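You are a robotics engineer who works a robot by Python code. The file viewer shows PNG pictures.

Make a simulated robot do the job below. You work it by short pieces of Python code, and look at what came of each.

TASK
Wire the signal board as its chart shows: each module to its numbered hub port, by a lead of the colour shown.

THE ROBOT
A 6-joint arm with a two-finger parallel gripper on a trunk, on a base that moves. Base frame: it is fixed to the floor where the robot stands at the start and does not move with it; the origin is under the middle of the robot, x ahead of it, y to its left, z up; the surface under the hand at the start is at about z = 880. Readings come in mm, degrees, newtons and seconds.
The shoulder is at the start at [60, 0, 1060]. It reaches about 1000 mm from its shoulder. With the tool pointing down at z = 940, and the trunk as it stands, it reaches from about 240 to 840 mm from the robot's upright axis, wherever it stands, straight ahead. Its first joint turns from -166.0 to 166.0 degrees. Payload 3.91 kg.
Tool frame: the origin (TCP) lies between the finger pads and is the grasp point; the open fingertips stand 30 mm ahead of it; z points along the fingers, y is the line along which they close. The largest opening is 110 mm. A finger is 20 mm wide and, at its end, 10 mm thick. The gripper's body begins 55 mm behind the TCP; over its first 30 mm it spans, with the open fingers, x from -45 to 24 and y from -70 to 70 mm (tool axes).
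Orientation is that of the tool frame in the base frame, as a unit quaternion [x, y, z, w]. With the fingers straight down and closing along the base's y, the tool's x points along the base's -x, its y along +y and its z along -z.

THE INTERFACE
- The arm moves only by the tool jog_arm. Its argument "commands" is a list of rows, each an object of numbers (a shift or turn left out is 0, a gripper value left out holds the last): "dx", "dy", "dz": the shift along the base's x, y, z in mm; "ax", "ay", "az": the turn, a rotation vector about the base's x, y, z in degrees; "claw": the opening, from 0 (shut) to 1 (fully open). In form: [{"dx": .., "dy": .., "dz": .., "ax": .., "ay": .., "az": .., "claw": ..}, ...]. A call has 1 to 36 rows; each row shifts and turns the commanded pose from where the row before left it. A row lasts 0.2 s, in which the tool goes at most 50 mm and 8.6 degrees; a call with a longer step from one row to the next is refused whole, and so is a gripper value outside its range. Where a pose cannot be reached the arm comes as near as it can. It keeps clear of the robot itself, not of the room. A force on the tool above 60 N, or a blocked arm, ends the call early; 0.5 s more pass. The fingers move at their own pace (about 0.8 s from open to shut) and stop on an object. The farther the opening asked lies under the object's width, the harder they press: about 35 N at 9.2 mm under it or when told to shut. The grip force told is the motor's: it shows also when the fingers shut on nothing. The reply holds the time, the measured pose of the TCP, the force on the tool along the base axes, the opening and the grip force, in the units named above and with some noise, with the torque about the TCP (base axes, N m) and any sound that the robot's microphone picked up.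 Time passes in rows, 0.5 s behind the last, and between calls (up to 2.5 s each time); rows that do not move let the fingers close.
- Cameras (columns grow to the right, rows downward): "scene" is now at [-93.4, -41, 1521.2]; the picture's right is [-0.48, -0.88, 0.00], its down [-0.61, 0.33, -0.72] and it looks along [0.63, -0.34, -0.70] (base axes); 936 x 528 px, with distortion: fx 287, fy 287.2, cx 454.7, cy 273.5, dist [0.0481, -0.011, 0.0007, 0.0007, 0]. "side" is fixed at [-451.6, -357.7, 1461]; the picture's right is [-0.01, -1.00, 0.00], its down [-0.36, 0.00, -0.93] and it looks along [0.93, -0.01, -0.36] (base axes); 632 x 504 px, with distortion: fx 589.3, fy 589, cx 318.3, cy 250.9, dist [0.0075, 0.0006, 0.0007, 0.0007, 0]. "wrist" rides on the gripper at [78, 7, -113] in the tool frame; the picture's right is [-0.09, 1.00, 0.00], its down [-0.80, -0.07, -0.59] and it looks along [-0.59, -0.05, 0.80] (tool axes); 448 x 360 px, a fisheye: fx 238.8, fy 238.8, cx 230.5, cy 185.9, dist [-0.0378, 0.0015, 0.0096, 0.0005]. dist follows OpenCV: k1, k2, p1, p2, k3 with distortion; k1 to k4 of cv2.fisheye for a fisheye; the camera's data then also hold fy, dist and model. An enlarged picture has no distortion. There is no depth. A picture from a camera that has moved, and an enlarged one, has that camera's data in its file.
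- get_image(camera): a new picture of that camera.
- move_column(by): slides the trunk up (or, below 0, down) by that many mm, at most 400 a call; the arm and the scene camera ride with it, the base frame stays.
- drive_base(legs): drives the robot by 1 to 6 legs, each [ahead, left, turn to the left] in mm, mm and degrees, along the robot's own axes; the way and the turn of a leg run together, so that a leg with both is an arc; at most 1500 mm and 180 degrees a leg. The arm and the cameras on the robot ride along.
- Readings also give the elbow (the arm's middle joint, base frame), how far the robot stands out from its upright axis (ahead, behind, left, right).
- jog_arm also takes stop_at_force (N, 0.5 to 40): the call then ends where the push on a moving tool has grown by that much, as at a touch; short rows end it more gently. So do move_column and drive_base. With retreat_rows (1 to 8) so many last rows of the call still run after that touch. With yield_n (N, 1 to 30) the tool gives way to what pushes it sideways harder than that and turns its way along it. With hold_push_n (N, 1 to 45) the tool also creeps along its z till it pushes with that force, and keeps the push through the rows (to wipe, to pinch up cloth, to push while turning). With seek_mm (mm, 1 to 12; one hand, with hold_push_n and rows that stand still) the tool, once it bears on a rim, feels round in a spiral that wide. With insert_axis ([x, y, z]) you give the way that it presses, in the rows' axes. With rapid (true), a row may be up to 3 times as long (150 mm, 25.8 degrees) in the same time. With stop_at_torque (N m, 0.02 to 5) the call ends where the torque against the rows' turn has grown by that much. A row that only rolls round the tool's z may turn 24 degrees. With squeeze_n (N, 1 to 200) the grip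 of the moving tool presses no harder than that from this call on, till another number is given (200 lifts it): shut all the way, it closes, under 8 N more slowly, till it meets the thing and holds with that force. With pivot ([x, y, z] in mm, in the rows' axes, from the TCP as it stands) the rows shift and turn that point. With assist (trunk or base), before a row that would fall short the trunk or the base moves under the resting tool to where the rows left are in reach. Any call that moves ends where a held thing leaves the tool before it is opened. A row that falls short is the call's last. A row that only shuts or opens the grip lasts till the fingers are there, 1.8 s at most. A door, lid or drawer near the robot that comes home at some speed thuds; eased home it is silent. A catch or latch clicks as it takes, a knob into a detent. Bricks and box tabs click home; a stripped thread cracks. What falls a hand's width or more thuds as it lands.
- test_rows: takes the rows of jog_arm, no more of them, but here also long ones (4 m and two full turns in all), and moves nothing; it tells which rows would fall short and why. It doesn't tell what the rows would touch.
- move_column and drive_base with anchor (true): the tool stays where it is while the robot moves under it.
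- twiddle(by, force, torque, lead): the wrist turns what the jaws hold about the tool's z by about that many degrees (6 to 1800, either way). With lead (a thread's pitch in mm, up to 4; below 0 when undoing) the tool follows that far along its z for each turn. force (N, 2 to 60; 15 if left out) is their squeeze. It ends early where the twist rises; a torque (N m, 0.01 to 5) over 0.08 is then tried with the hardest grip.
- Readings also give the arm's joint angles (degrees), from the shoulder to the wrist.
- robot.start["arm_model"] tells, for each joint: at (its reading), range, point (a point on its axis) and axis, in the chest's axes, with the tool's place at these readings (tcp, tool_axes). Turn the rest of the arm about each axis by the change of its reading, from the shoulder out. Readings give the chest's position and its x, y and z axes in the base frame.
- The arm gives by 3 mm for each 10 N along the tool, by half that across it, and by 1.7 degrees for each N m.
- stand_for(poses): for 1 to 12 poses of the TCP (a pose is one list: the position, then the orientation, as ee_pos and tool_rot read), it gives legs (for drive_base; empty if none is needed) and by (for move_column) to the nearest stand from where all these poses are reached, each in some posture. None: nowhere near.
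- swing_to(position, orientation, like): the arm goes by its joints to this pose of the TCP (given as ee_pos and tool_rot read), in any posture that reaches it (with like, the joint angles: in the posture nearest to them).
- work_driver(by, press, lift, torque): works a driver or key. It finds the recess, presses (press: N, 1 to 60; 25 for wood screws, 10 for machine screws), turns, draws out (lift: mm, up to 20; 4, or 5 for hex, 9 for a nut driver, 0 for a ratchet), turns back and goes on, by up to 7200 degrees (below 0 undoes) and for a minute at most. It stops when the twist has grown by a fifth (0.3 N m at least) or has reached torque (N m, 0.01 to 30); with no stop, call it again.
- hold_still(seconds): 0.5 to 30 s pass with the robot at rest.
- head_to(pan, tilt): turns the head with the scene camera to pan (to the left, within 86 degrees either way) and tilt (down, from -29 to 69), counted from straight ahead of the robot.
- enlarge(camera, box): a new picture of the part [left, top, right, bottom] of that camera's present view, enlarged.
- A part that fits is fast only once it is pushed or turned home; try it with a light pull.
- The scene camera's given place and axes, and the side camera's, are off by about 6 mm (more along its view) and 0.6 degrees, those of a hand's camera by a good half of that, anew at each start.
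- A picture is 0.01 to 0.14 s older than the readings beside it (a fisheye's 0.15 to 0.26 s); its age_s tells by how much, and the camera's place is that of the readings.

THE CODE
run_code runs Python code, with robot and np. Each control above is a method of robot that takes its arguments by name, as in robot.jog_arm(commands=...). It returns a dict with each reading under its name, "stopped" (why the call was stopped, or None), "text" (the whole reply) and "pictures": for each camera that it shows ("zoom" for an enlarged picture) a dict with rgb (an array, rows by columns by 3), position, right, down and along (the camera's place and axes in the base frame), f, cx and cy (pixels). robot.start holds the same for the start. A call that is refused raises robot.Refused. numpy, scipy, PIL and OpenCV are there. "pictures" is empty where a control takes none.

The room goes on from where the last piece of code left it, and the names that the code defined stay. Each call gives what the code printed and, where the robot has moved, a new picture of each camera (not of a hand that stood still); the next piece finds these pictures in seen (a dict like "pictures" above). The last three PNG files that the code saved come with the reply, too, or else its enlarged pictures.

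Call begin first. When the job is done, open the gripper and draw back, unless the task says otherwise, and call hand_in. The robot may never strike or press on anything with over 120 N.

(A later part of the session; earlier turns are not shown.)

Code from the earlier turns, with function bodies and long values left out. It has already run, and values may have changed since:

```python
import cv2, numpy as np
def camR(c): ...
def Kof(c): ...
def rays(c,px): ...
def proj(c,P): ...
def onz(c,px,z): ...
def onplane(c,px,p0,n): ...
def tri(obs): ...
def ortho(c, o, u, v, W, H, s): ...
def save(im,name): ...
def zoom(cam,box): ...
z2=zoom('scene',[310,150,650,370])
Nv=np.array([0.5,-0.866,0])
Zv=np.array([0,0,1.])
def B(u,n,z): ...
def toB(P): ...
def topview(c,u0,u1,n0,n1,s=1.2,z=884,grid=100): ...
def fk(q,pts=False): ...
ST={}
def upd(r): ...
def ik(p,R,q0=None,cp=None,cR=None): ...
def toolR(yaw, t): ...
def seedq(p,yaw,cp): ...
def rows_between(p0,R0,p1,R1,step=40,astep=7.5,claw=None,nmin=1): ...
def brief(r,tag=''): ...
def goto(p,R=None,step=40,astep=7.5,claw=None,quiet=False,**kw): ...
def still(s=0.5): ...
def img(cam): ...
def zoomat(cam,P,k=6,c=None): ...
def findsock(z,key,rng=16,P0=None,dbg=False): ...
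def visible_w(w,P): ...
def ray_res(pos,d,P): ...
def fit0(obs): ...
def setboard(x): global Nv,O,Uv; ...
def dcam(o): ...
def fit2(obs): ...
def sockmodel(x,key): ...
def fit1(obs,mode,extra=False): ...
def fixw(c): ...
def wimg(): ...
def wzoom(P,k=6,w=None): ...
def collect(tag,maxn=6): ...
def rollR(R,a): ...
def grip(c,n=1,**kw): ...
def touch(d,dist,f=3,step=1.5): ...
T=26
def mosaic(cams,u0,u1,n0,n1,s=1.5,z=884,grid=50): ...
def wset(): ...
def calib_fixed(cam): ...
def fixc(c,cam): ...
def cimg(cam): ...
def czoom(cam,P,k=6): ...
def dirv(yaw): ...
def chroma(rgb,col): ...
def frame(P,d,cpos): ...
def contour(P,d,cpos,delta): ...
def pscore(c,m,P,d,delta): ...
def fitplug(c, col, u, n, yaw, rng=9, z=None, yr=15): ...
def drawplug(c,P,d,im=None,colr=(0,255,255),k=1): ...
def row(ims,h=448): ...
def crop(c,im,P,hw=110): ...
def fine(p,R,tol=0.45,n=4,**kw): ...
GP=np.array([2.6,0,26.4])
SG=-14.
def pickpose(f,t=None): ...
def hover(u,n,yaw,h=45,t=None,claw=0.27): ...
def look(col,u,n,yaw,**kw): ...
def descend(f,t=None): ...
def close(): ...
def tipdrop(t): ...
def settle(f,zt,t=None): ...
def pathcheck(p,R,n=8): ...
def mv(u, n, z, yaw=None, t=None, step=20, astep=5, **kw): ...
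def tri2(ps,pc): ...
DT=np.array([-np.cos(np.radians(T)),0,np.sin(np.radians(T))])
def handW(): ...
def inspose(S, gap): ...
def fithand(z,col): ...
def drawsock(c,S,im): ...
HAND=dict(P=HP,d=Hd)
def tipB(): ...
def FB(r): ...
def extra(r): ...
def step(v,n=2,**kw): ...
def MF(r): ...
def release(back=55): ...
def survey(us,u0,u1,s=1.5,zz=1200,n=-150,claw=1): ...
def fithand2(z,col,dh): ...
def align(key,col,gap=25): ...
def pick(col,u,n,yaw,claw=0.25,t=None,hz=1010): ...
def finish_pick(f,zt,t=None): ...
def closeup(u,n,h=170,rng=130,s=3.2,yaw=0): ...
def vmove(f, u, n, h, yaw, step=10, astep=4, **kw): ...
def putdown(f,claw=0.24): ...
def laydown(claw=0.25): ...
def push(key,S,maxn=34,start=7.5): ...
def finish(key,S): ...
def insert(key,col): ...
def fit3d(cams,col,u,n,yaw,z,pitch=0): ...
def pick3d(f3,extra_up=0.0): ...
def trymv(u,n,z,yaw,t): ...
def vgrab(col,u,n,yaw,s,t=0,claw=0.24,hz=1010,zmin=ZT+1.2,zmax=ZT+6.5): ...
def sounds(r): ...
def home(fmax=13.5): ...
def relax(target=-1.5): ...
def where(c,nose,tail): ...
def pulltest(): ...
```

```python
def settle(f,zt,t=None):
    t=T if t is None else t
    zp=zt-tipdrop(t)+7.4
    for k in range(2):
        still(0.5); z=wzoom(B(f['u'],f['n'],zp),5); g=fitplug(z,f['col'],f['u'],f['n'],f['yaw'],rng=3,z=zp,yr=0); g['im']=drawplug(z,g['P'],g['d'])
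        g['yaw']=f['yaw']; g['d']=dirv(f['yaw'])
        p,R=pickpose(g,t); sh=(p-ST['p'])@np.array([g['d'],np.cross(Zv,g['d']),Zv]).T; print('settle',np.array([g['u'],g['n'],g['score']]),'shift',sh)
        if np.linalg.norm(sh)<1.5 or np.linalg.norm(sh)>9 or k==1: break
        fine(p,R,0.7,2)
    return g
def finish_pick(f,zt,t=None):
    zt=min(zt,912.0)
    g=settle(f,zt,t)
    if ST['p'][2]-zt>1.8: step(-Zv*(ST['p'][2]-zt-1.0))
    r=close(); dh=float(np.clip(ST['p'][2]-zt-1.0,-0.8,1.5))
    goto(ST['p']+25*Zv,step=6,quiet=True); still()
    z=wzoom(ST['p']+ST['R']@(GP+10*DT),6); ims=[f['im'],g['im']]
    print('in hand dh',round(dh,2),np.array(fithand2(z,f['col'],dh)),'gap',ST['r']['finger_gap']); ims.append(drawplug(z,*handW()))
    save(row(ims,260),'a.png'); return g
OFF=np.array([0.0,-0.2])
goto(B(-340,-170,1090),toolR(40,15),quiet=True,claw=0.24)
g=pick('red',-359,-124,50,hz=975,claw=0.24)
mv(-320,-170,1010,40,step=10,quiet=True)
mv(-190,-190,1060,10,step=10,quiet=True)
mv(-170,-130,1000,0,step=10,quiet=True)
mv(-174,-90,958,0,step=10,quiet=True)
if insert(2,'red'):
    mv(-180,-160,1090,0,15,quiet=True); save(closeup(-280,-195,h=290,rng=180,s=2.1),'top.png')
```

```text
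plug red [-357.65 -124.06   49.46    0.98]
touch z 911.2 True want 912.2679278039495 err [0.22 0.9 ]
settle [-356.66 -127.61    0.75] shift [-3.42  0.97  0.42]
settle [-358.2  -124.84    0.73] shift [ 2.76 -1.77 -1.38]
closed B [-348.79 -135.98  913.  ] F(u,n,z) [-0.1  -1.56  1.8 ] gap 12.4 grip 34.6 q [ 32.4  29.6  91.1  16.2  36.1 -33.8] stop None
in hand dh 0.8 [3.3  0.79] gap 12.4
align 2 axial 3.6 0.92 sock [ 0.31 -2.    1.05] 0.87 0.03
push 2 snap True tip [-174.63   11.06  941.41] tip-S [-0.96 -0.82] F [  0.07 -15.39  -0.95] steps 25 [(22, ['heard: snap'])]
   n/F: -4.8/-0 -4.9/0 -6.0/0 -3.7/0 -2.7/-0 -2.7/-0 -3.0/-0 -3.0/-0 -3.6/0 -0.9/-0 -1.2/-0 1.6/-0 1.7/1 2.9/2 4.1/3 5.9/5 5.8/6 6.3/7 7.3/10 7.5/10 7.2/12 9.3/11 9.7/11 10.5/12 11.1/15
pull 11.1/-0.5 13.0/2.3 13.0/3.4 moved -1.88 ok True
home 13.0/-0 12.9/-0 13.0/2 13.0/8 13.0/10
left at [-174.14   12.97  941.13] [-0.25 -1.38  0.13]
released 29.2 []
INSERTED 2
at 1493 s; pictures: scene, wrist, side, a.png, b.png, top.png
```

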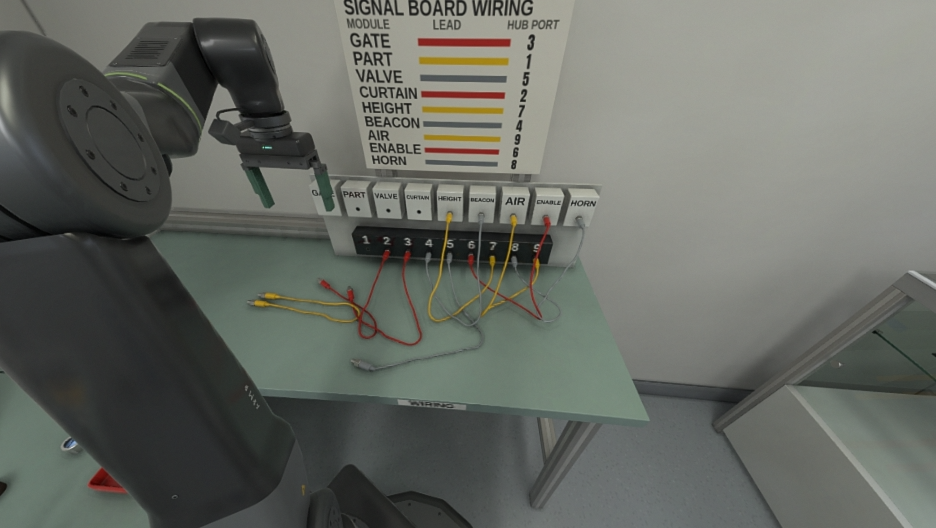

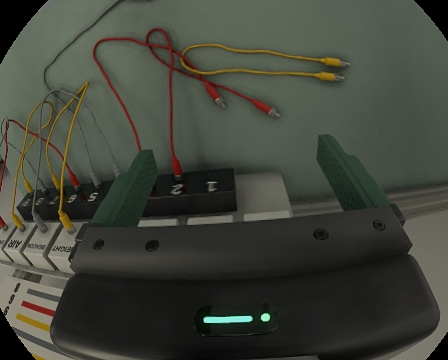

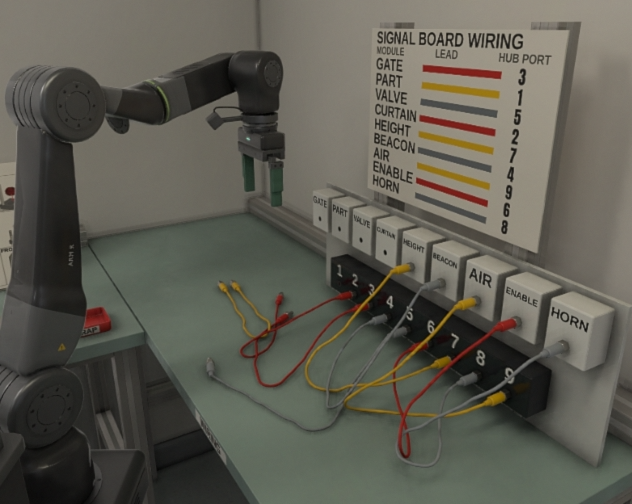

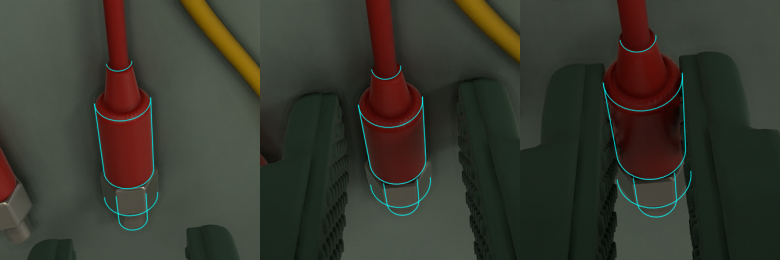

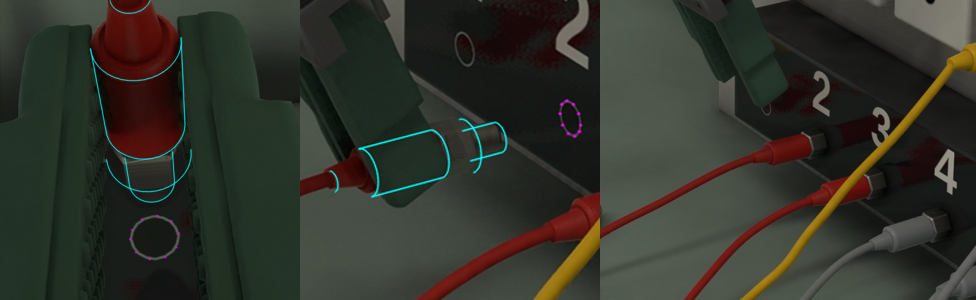

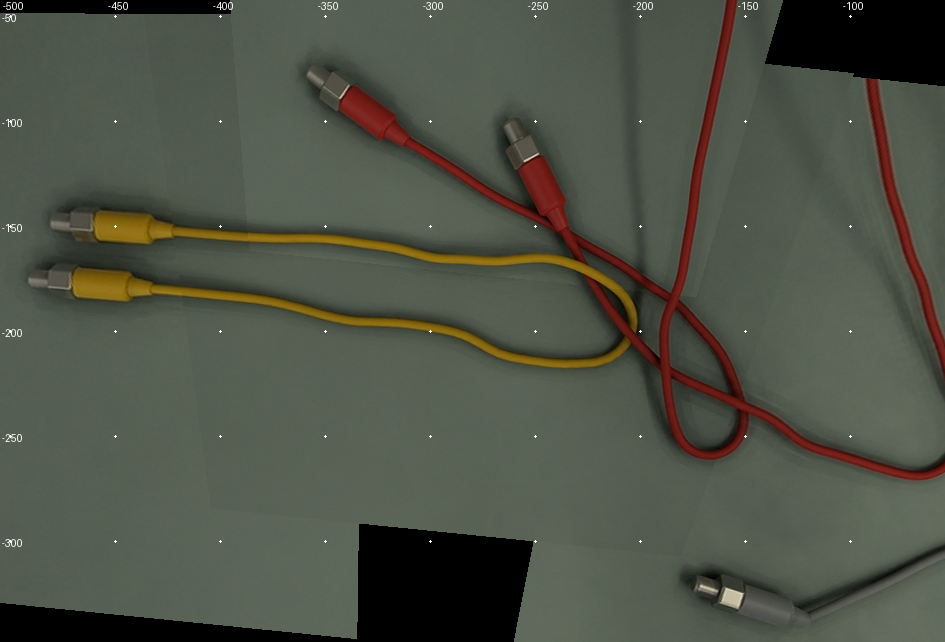

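```python
SIDE=0.
def pickpose(f,t=None):
    R=toolR(f['yaw'],T if t is None else t); return f['P']+f['d']*SG+np.cross(Zv,f['d'])*SIDE-R@GP,R
SIDE=-1.5   # toward the plug's right, away from its twin
goto(B(-420,-170,1090),toolR(70,15),quiet=True,claw=0.195)
try: g=pick('yellow',-446,-150,87,hz=975,claw=0.195)
finally: SIDE=0.
mv(-400,-150,1010,70,step=10,quiet=True)
mv(-290,-150,1080,20,step=10,quiet=True)
mv(-232,-120,1010,0,step=10,quiet=True); still()
save(czoom('side',B(-270,-140,920),3.5)['rgb'],'b.png')
```

```text
plug yellow [-444.01 -149.74   85.72    0.9 ]
touch z 910.6 True want 912.2679278039495 err [ 0.1  -1.75]
settle [-442.46 -149.9     0.72] shift [-0.3   1.34 -0.68]
settle [-443.24 -149.77    0.7 ] shift [ 1.71 -0.12 -0.68]
closed B [-432.72 -149.8   911.2 ] F(u,n,z) [0.1  0.17 2.5 ] gap 12.3 grip 34.9 q [ 28.6  35.5  79.3  26.6  52.6 -68.7] stop None
in hand dh -0.4 [0.3 0.8] gap 12.3
at 1520 s; pictures: scene, wrist, side, a.png, b.png
```

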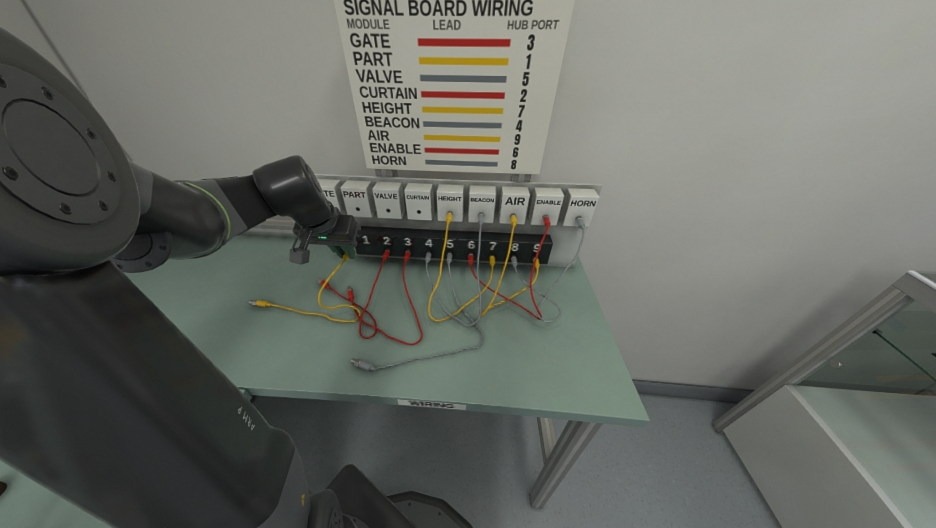

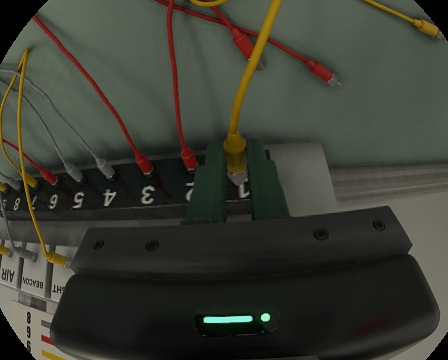

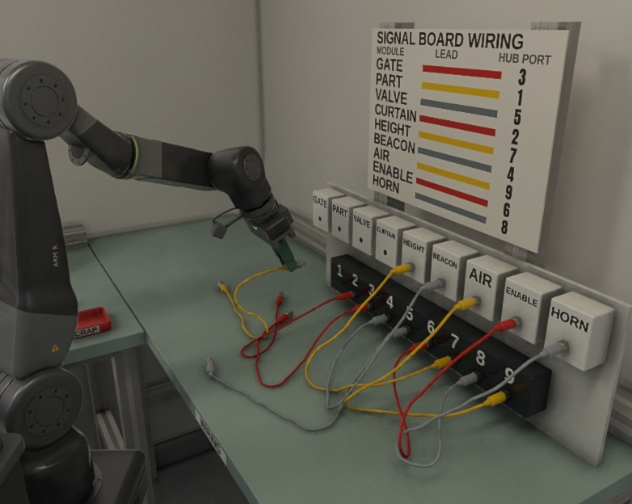

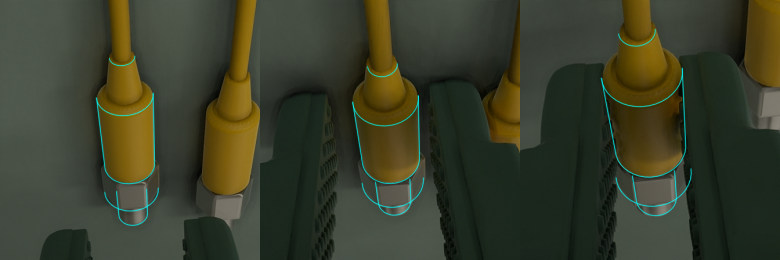

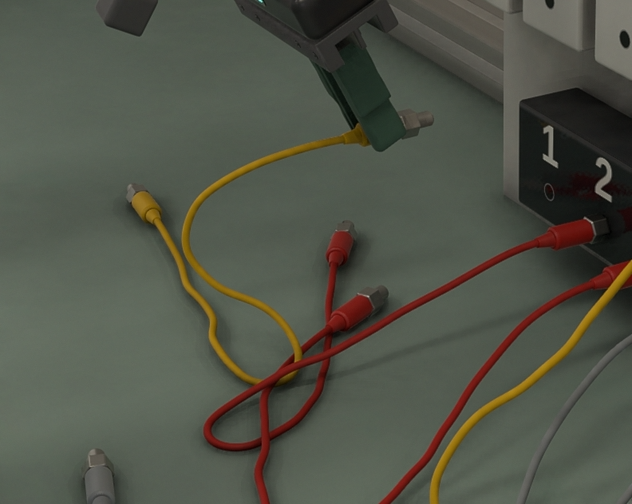

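```python
mv(-200,-110,1010,0,step=10,quiet=True)
mv(-232,-60,948,0,step=8,quiet=True); still()
s=czoom('side',B(-260,-130,910),4.5); c=czoom('scene',B(-260,-130,910),5)
save(row([s['rgb'],c['rgb']],480),'b.png')
```

```text
at 1525 s; pictures: scene, wrist, side, b.png
```

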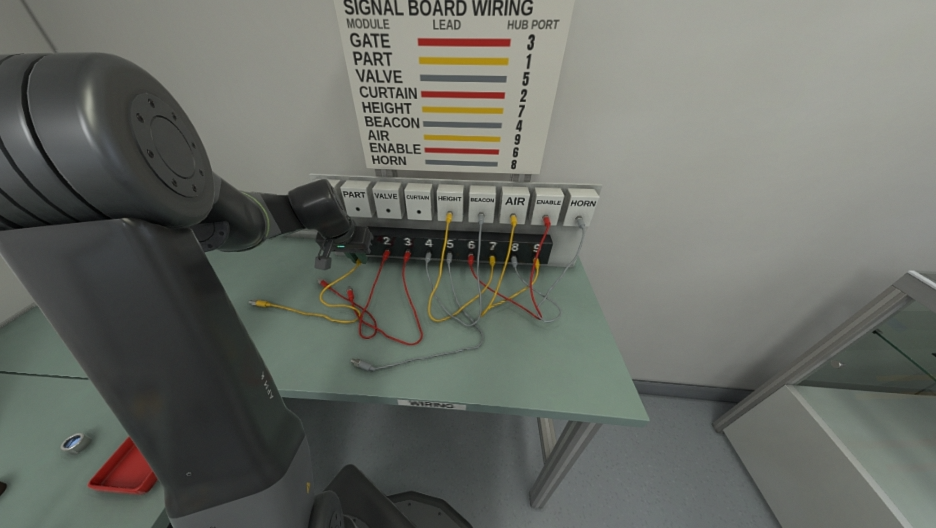

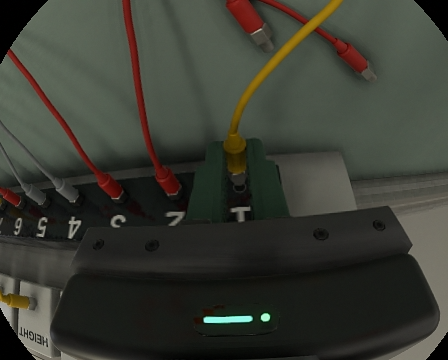

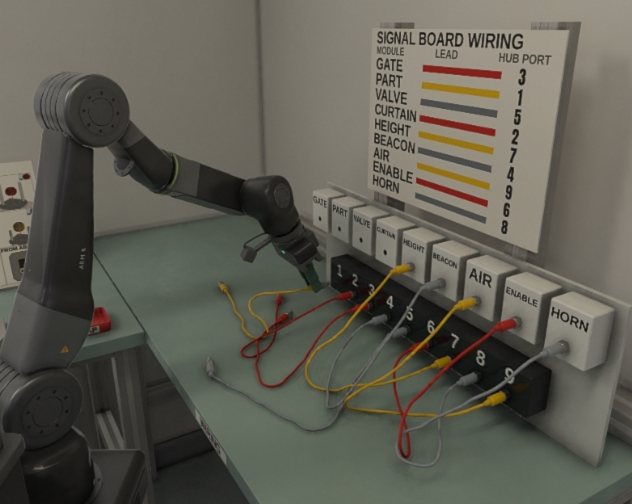

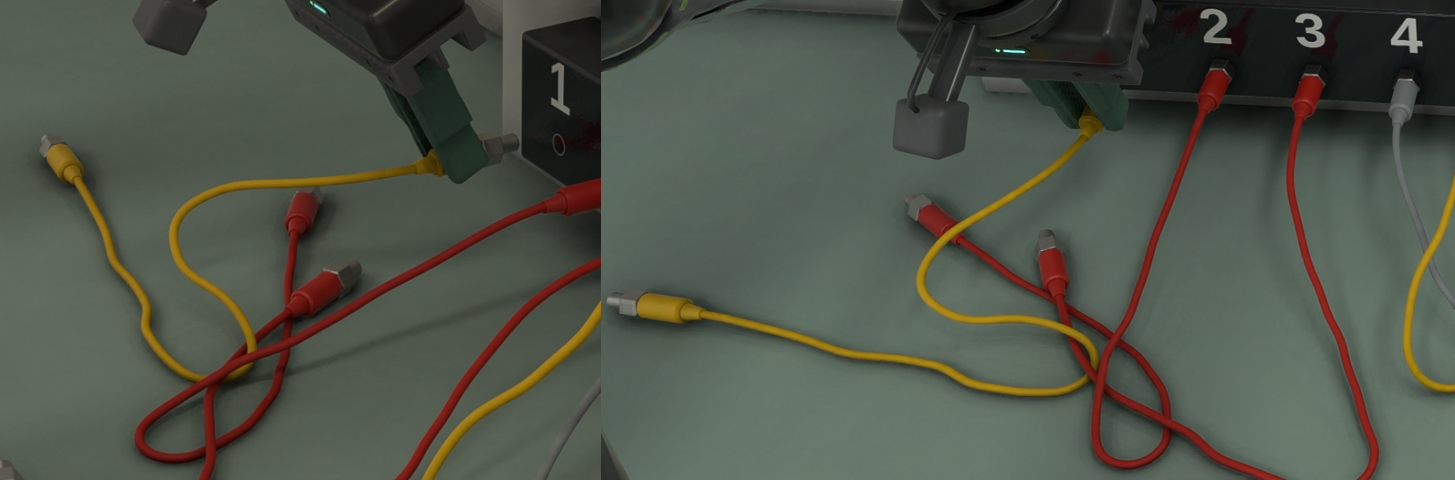

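```python
if insert(1,'yellow'):
    mv(-240,-160,1090,0,15,quiet=True); save(closeup(-300,-175,h=280,rng=170,s=2.2),'top.png')
```

```text
align 1 axial 0.4 0.86 sock [ 0.19 -2.    0.57] 0.79 0.03
push 1 snap True tip [-232.15   10.31  940.52] tip-S [-0.37 -1.23] F [  0.65 -15.07   1.31] steps 21 [(17, ['heard: snap'])]
   n/F: -6.1/-0 -4.5/-1 -4.5/1 -4.5/-1 -5.8/-0 -2.0/0 -1.2/0 -0.3/-0 -0.1/1 0.4/3 1.8/3 4.2/4 3.6/5 4.1/7 4.7/9 5.8/12 8.1/9 8.8/9 10.1/9 10.4/12 10.3/15
pull 10.2/2.1 10.3/2.7 moved 0.14 ok True
home 10.3/-0 10.3/3 10.3/5 10.3/5 10.3/8 10.4/12
left at [-232.01   10.34  940.63] [-0.11 -2.45  0.3 ]
released 29.5 []
INSERTED 1
at 1566 s; pictures: scene, wrist, side, b.png, top.png
```

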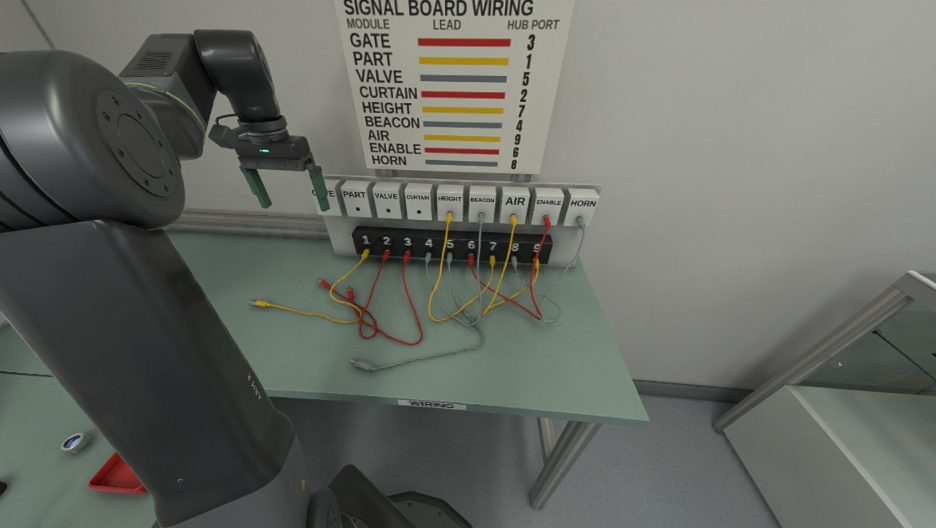

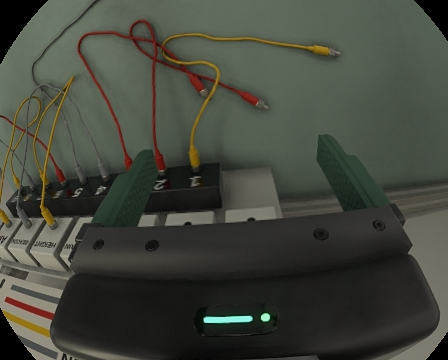

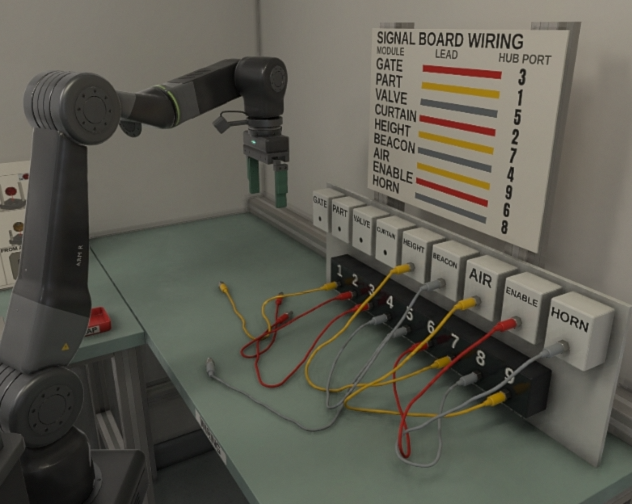

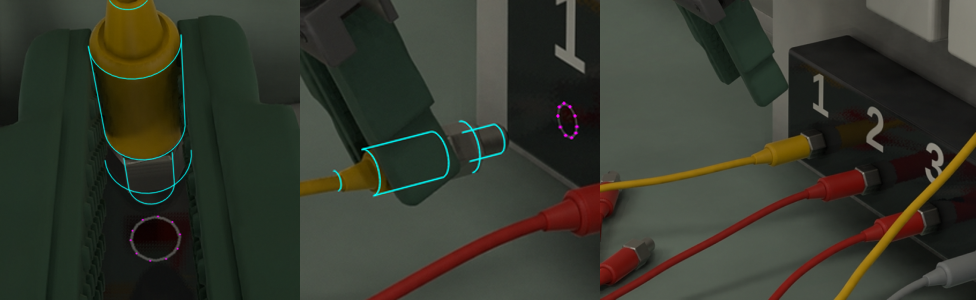

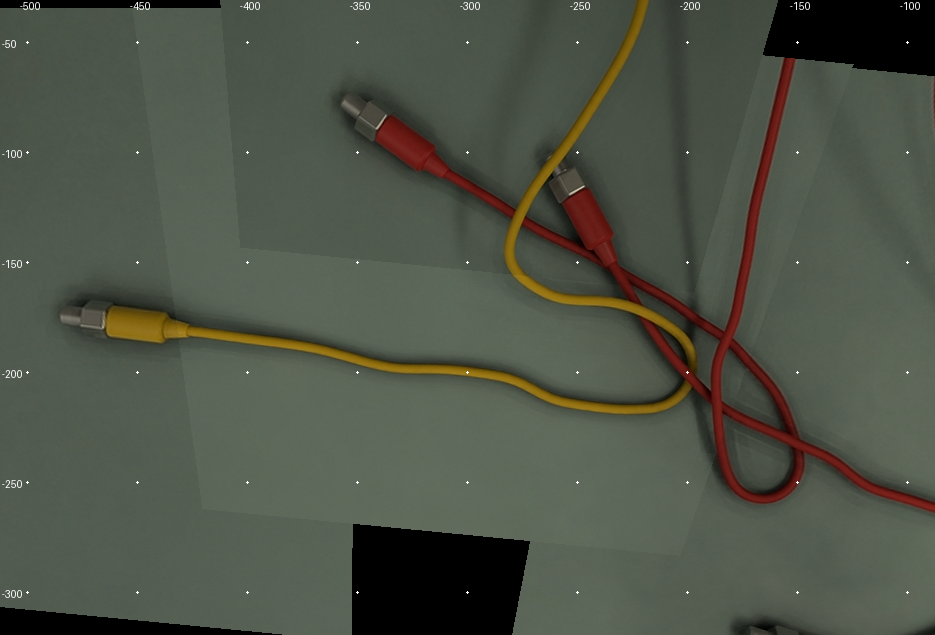

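```python
u,n,yaw=-245,-129,28
R=toolR(yaw,T); goto(B(u+12,n-25,1040)-R@GP,R,quiet=True,claw=0.22)
goto(B(u+10,n-20,935)-R@GP,R,quiet=True,step=10,stop_at_force=6); still()
f=look('red',u,n,yaw); a=czoom('side',B(u,n,920),4.5)['rgb']
f['P']=f['P']+2.0*f['d']
zt=descend(f); still(); z=wzoom(f['P'],3.5)
save(row([f['im'],z['rgb'],a,czoom('side',B(u,n,920),4.5)['rgb']],330),'a.png')
```

```text
plug red [-245.66 -133.12   28.04    0.88]
touch z 916.1 True want 912.2679278039495 err [ 0.46 -1.57]
at 1580 s; pictures: scene, wrist, side, a.png
```

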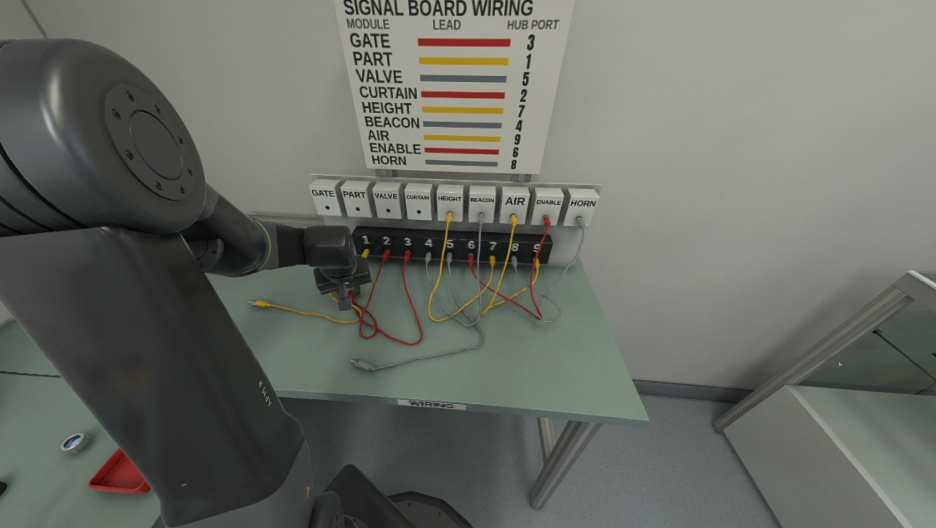

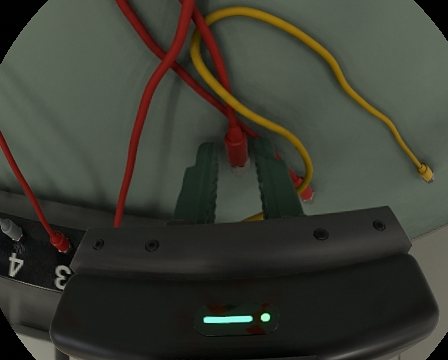

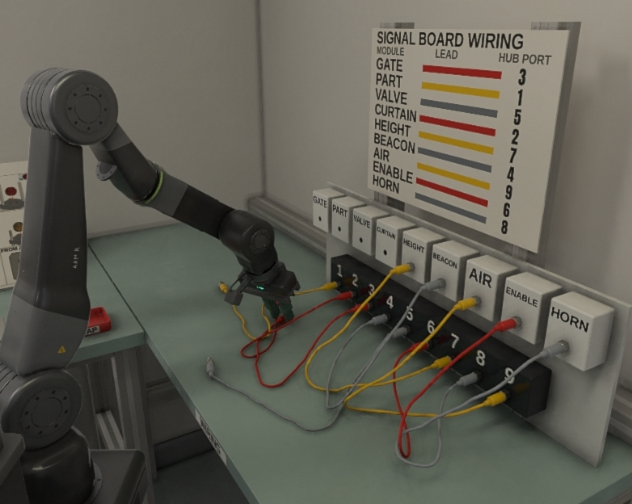

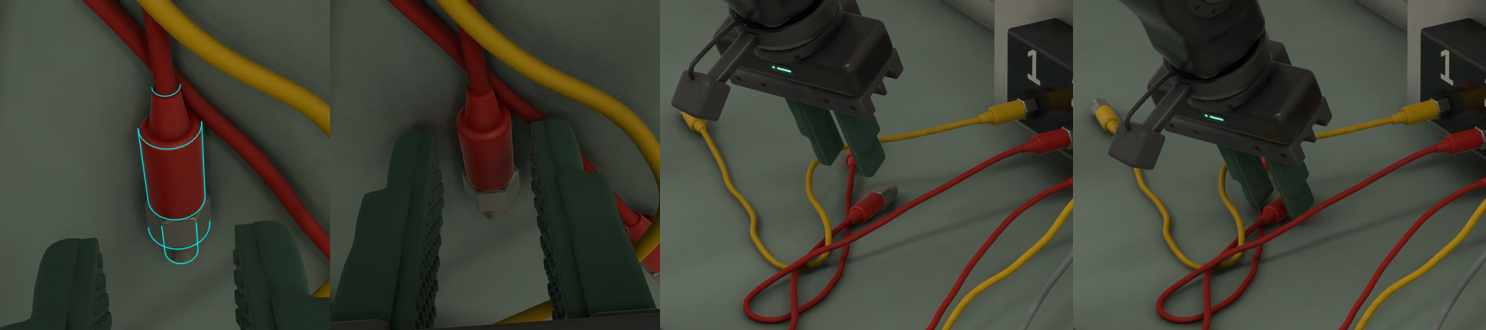

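```python
step(2*Zv); goto(ST['p']+14*f['d']+1.0*np.cross(Zv,f['d']),step=4,quiet=True)
r=touch(-Zv,12,3.5); print('touch',ST['p'][2],bool(r['stopped'])); zt=ST['p'][2]; step(1.0*Zv); still()
z1=wzoom(f['P'],3.5)
assert zt<914
close(); f['Pt']=ST['R'].T@(f['P']-ST['p']); f['z0']=ST['p'][2]; f['t']=T
vmove(f,-243,-136,25,28,step=5); z2=wzoom(ST['p']+ST['R']@f['Pt'],3.5)
vmove(f,-250,-190,55,50,step=6)
vmove(f,-275,-255,45,85,step=6)
vmove(f,-290,-275,18,90,step=6); still()
save(row([z1['rgb'],z2['rgb'],czoom('side',B(-260,-190,910),4)['rgb']],420),'a.png')
```

```text
touch 915.7 True
Traceback (most recent call last):
  File "code81", line 5, in <module>
    assert zt<914
           ^^^^^^
AssertionError
at 1585 s; pictures: scene, wrist, side, 2110_zoom.png
```

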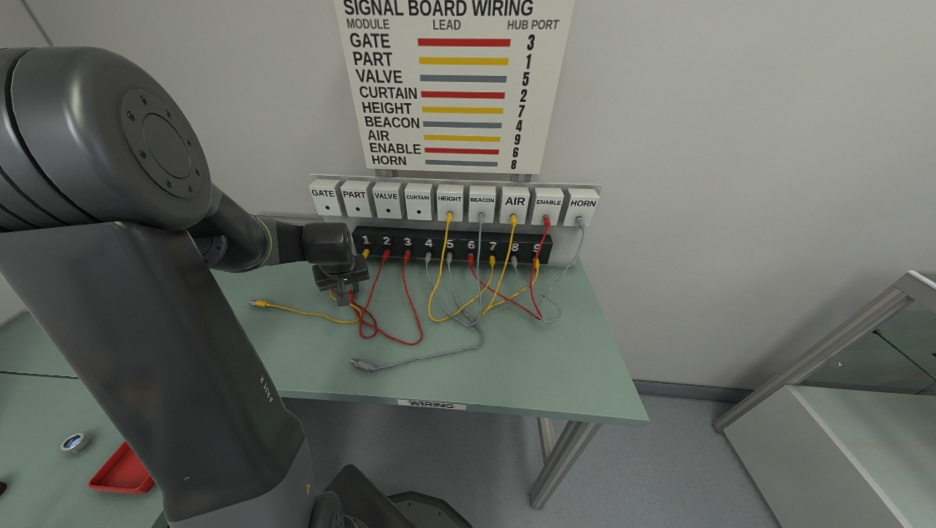

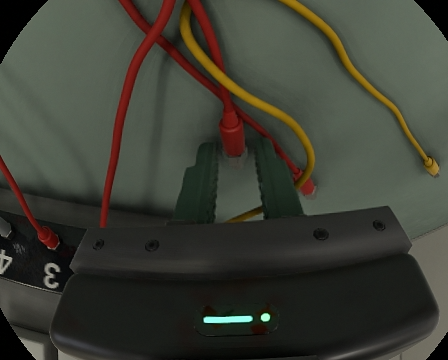

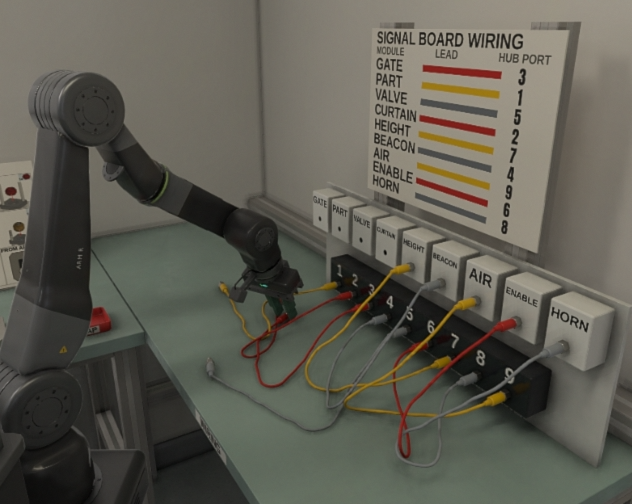

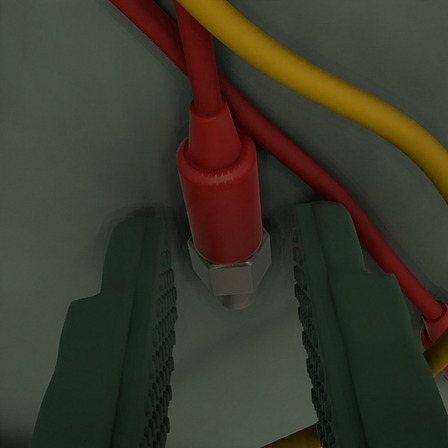

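```python
step(1.5*Zv); grip(0.19); grip(0.19,2); step(-1.8*np.cross(Zv,f['d'])+1.0*f['d'])
r=touch(-Zv,12,3.5); print('touch',ST['p'][2],bool(r['stopped'])); zt=ST['p'][2]; step(1.0*Zv); still()
z1=wzoom(f['P'],3.5)
assert zt<914
close(); f['Pt']=ST['R'].T@(f['P']-ST['p']); f['z0']=ST['p'][2]; f['t']=T
vmove(f,-243,-136,25,28,step=5); z2=wzoom(ST['p']+ST['R']@f['Pt'],3.5)
vmove(f,-250,-190,55,50,step=6)
vmove(f,-275,-255,45,85,step=6)
vmove(f,-290,-275,18,90,step=6); still()
save(row([z1['rgb'],z2['rgb'],czoom('side',B(-260,-190,910),4)['rgb']],420),'a.png')
```

```text
touch 911.5 True
closed B [-247.26 -126.56  912.4 ] F(u,n,z) [-0.81  0.01  0.1 ] gap 15.2 grip 34.7 q [ 40.6  26.3  98.    6.8  30.  -14. ] stop None
at 1603 s; pictures: scene, wrist, side, a.png
```

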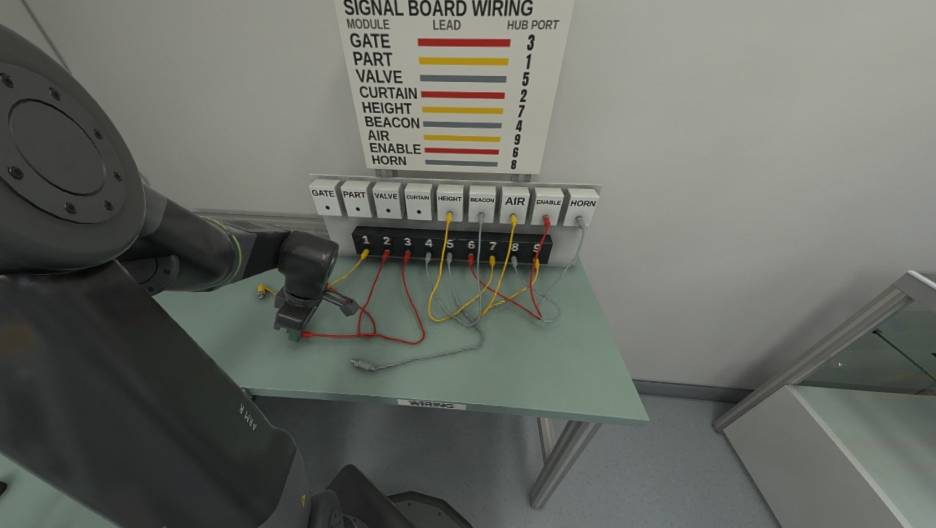

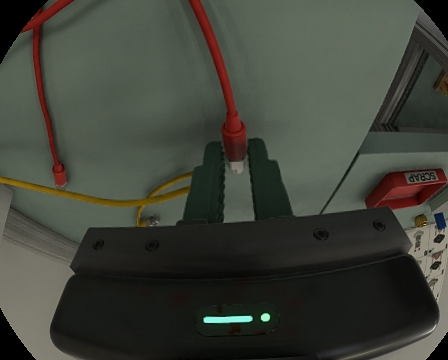

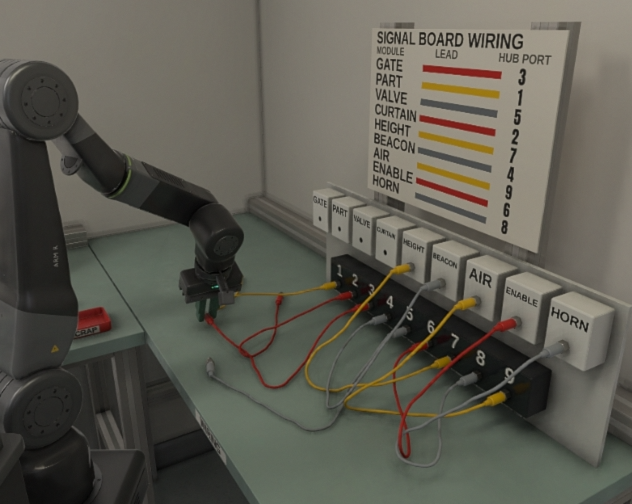

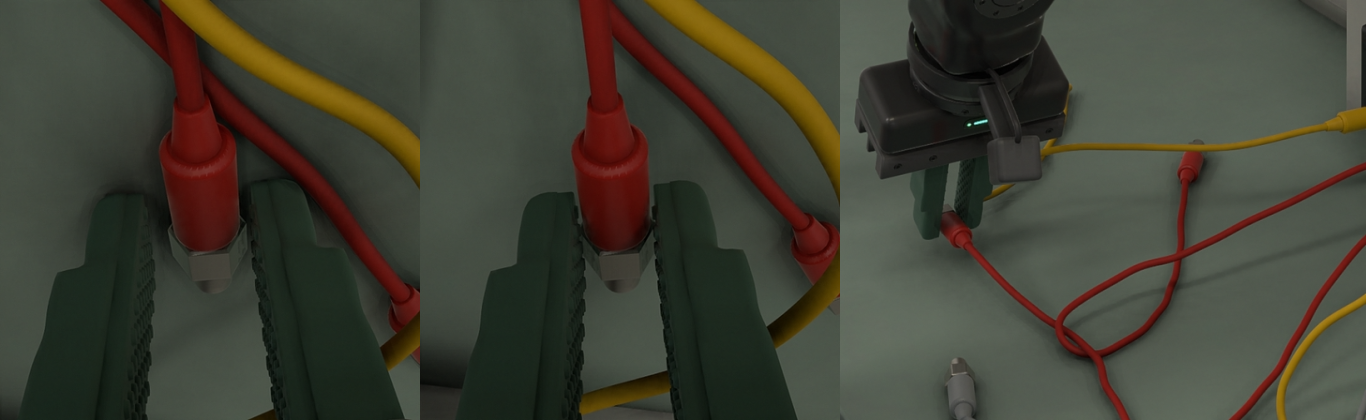

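```python
putdown(f); goto(ST['p']+70*Zv,quiet=True)
save(closeup(-320,-200,h=300,rng=195,s=2.0),'top.png')
```

```text
down at 0.8999999999999773 True
at 1614 s; pictures: scene, wrist, side, top.png
```

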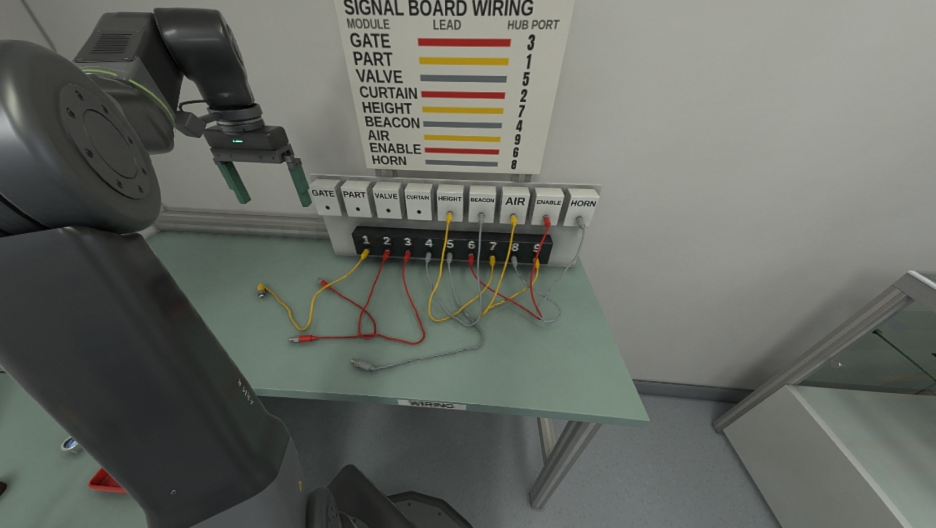

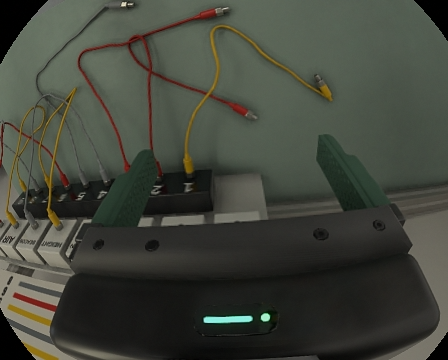

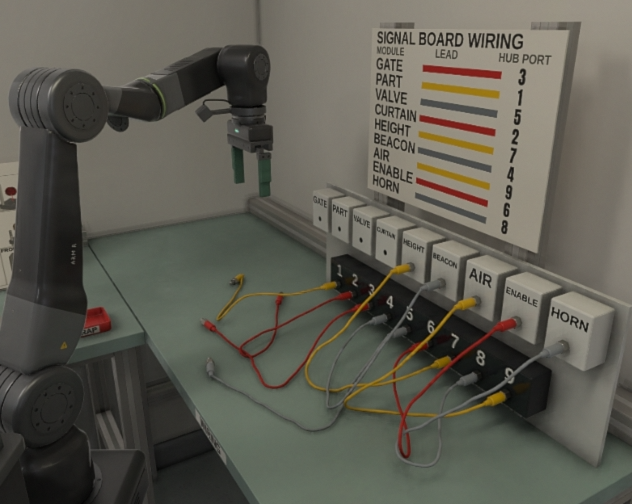

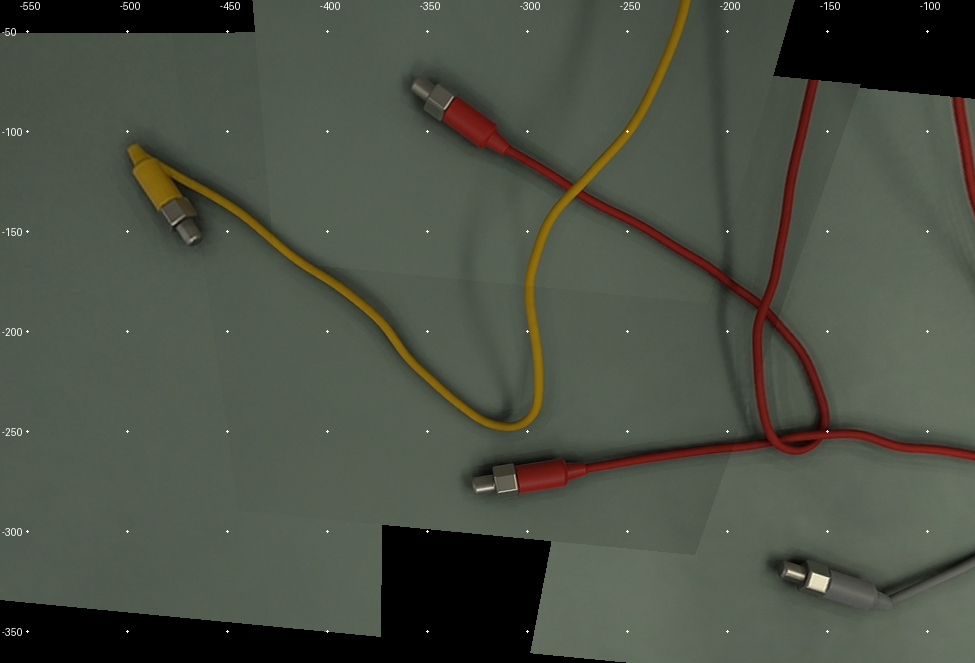

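```python
goto(B(-320,-130,1090),toolR(45,15),quiet=True,claw=0.24)
g=pick('red',-329,-96,53,hz=985,claw=0.24)
mv(-320,-110,1000,45,step=8,quiet=True)
mv(-250,-150,1070,15,step=8,quiet=True); a=czoom('side',B(-230,-150,960),3)['rgb']
mv(-140,-150,1090,0,step=8,quiet=True)
mv(-78,-105,1072,0,step=8,quiet=True); still(); print(FB(ST['r']))
save(row([a,czoom('side',B(-230,-150,960),3)['rgb']],440),'b.png')
```

```text
plug red [-328.98  -97.     53.92    0.98]
touch z 912.2 True want 912.2679278039495 err [-0.22 -0.49]
settle [-327.19  -96.39    0.51] shift [0.38 0.49 0.02]
closed B [-317.58 -105.13  913.7 ] F(u,n,z) [0.08 0.53 0.3 ] gap 12.3 grip 35.5 q [ 38.7  32.   86.   21.1  41.7 -46.5] stop None
in hand dh 0.7 [1.9 0.8] gap 12.3
[-0.43  0.25 -0.3 ]
at 1642 s; pictures: scene, wrist, side, a.png, b.png
```

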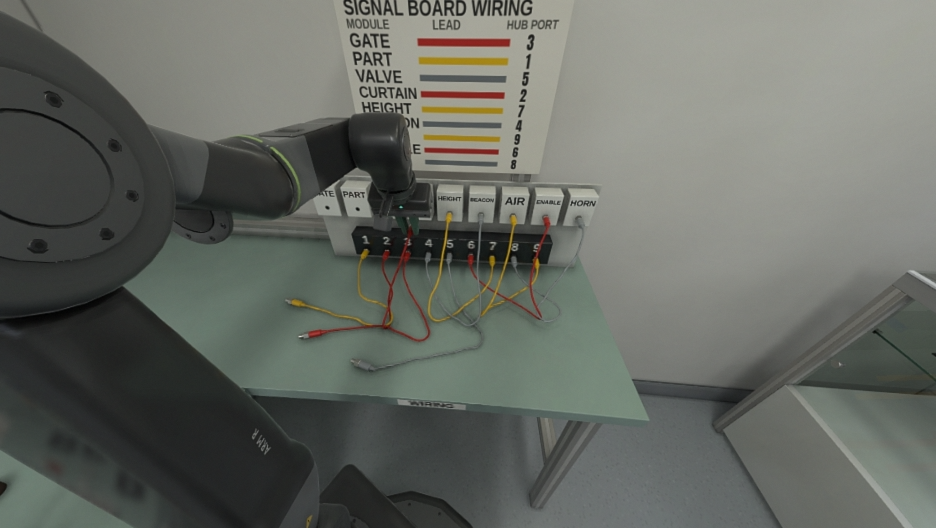

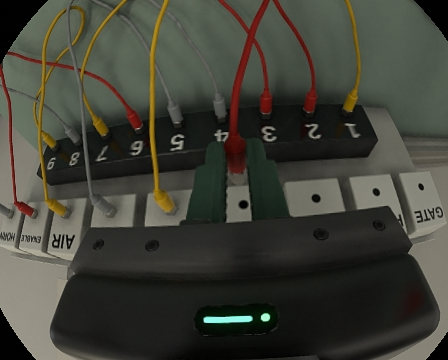

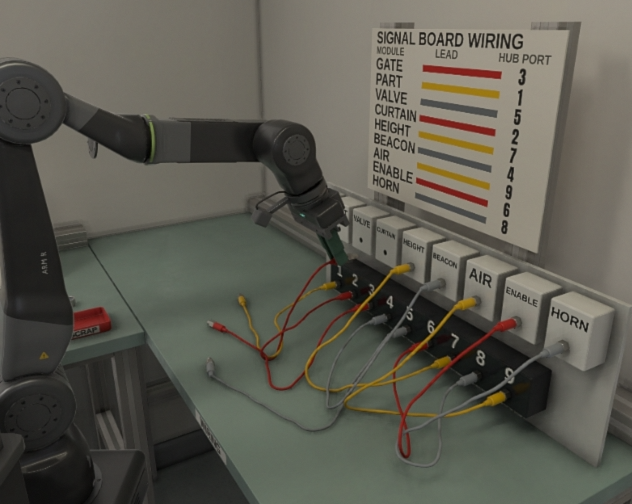

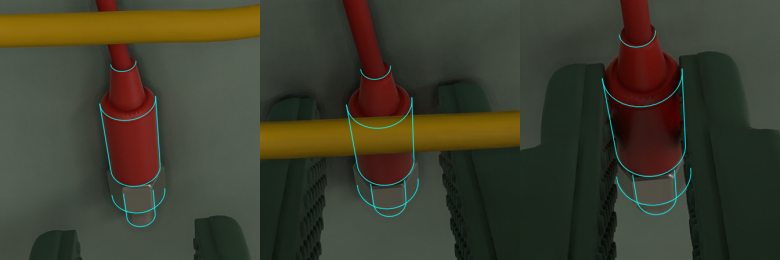

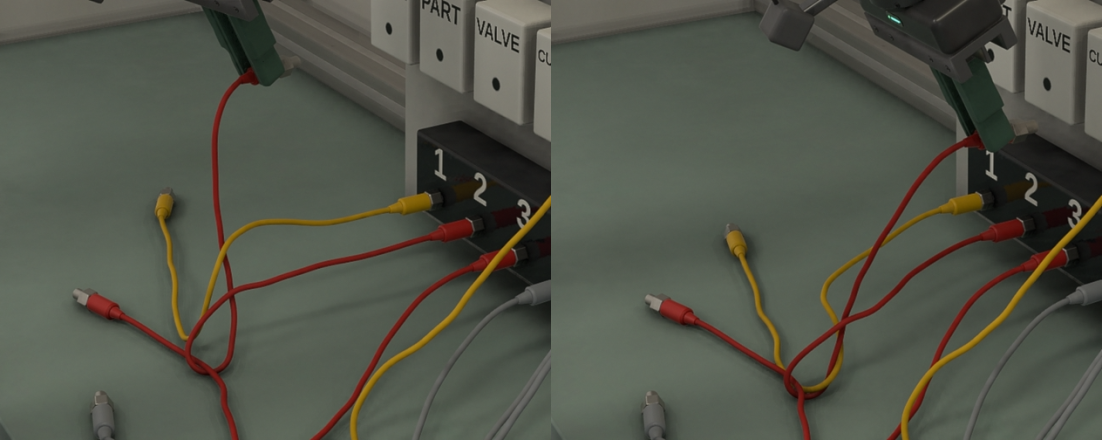

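```python
if insert('CURTAIN','red'):
    mv(-120,-210,1180,0,15,quiet=True); save(closeup(-240,-235,h=300,rng=165,s=2.2),'top.png')
```

```text
align CURTAIN axial 1.9 0.76 sock [ 0.34 -2.   -0.51] 0.93 0.03
push CURTAIN snap True tip [ -77.55    8.14 1063.73] tip-S [-0.01  0.  ] F [ -0.92 -14.55  -0.93] steps 22 [(19, ['heard: snap'])]
   n/F: -7.2/0 -5.8/-0 -4.4/0 -4.0/-0 -2.8/0 -2.9/0 -2.9/1 -1.5/1 -1.5/1 -0.5/1 -0.0/2 0.3/3 1.9/5 3.5/5 4.0/7 3.0/9 3.4/10 4.9/12 7.3/10 8.3/10 9.0/10 8.1/15
pull 8.1/0.7 8.1/2.7 moved 0.01 ok True
home 8.1/-1 8.1/-1 8.1/3 8.1/6 8.1/8 8.2/11
left at [ -77.65    8.13 1063.72] [-0.63 -0.5  -0.92]
released 29.5 []
INSERTED CURTAIN
at 1688 s; pictures: scene, wrist, side, b.png, top.png
```

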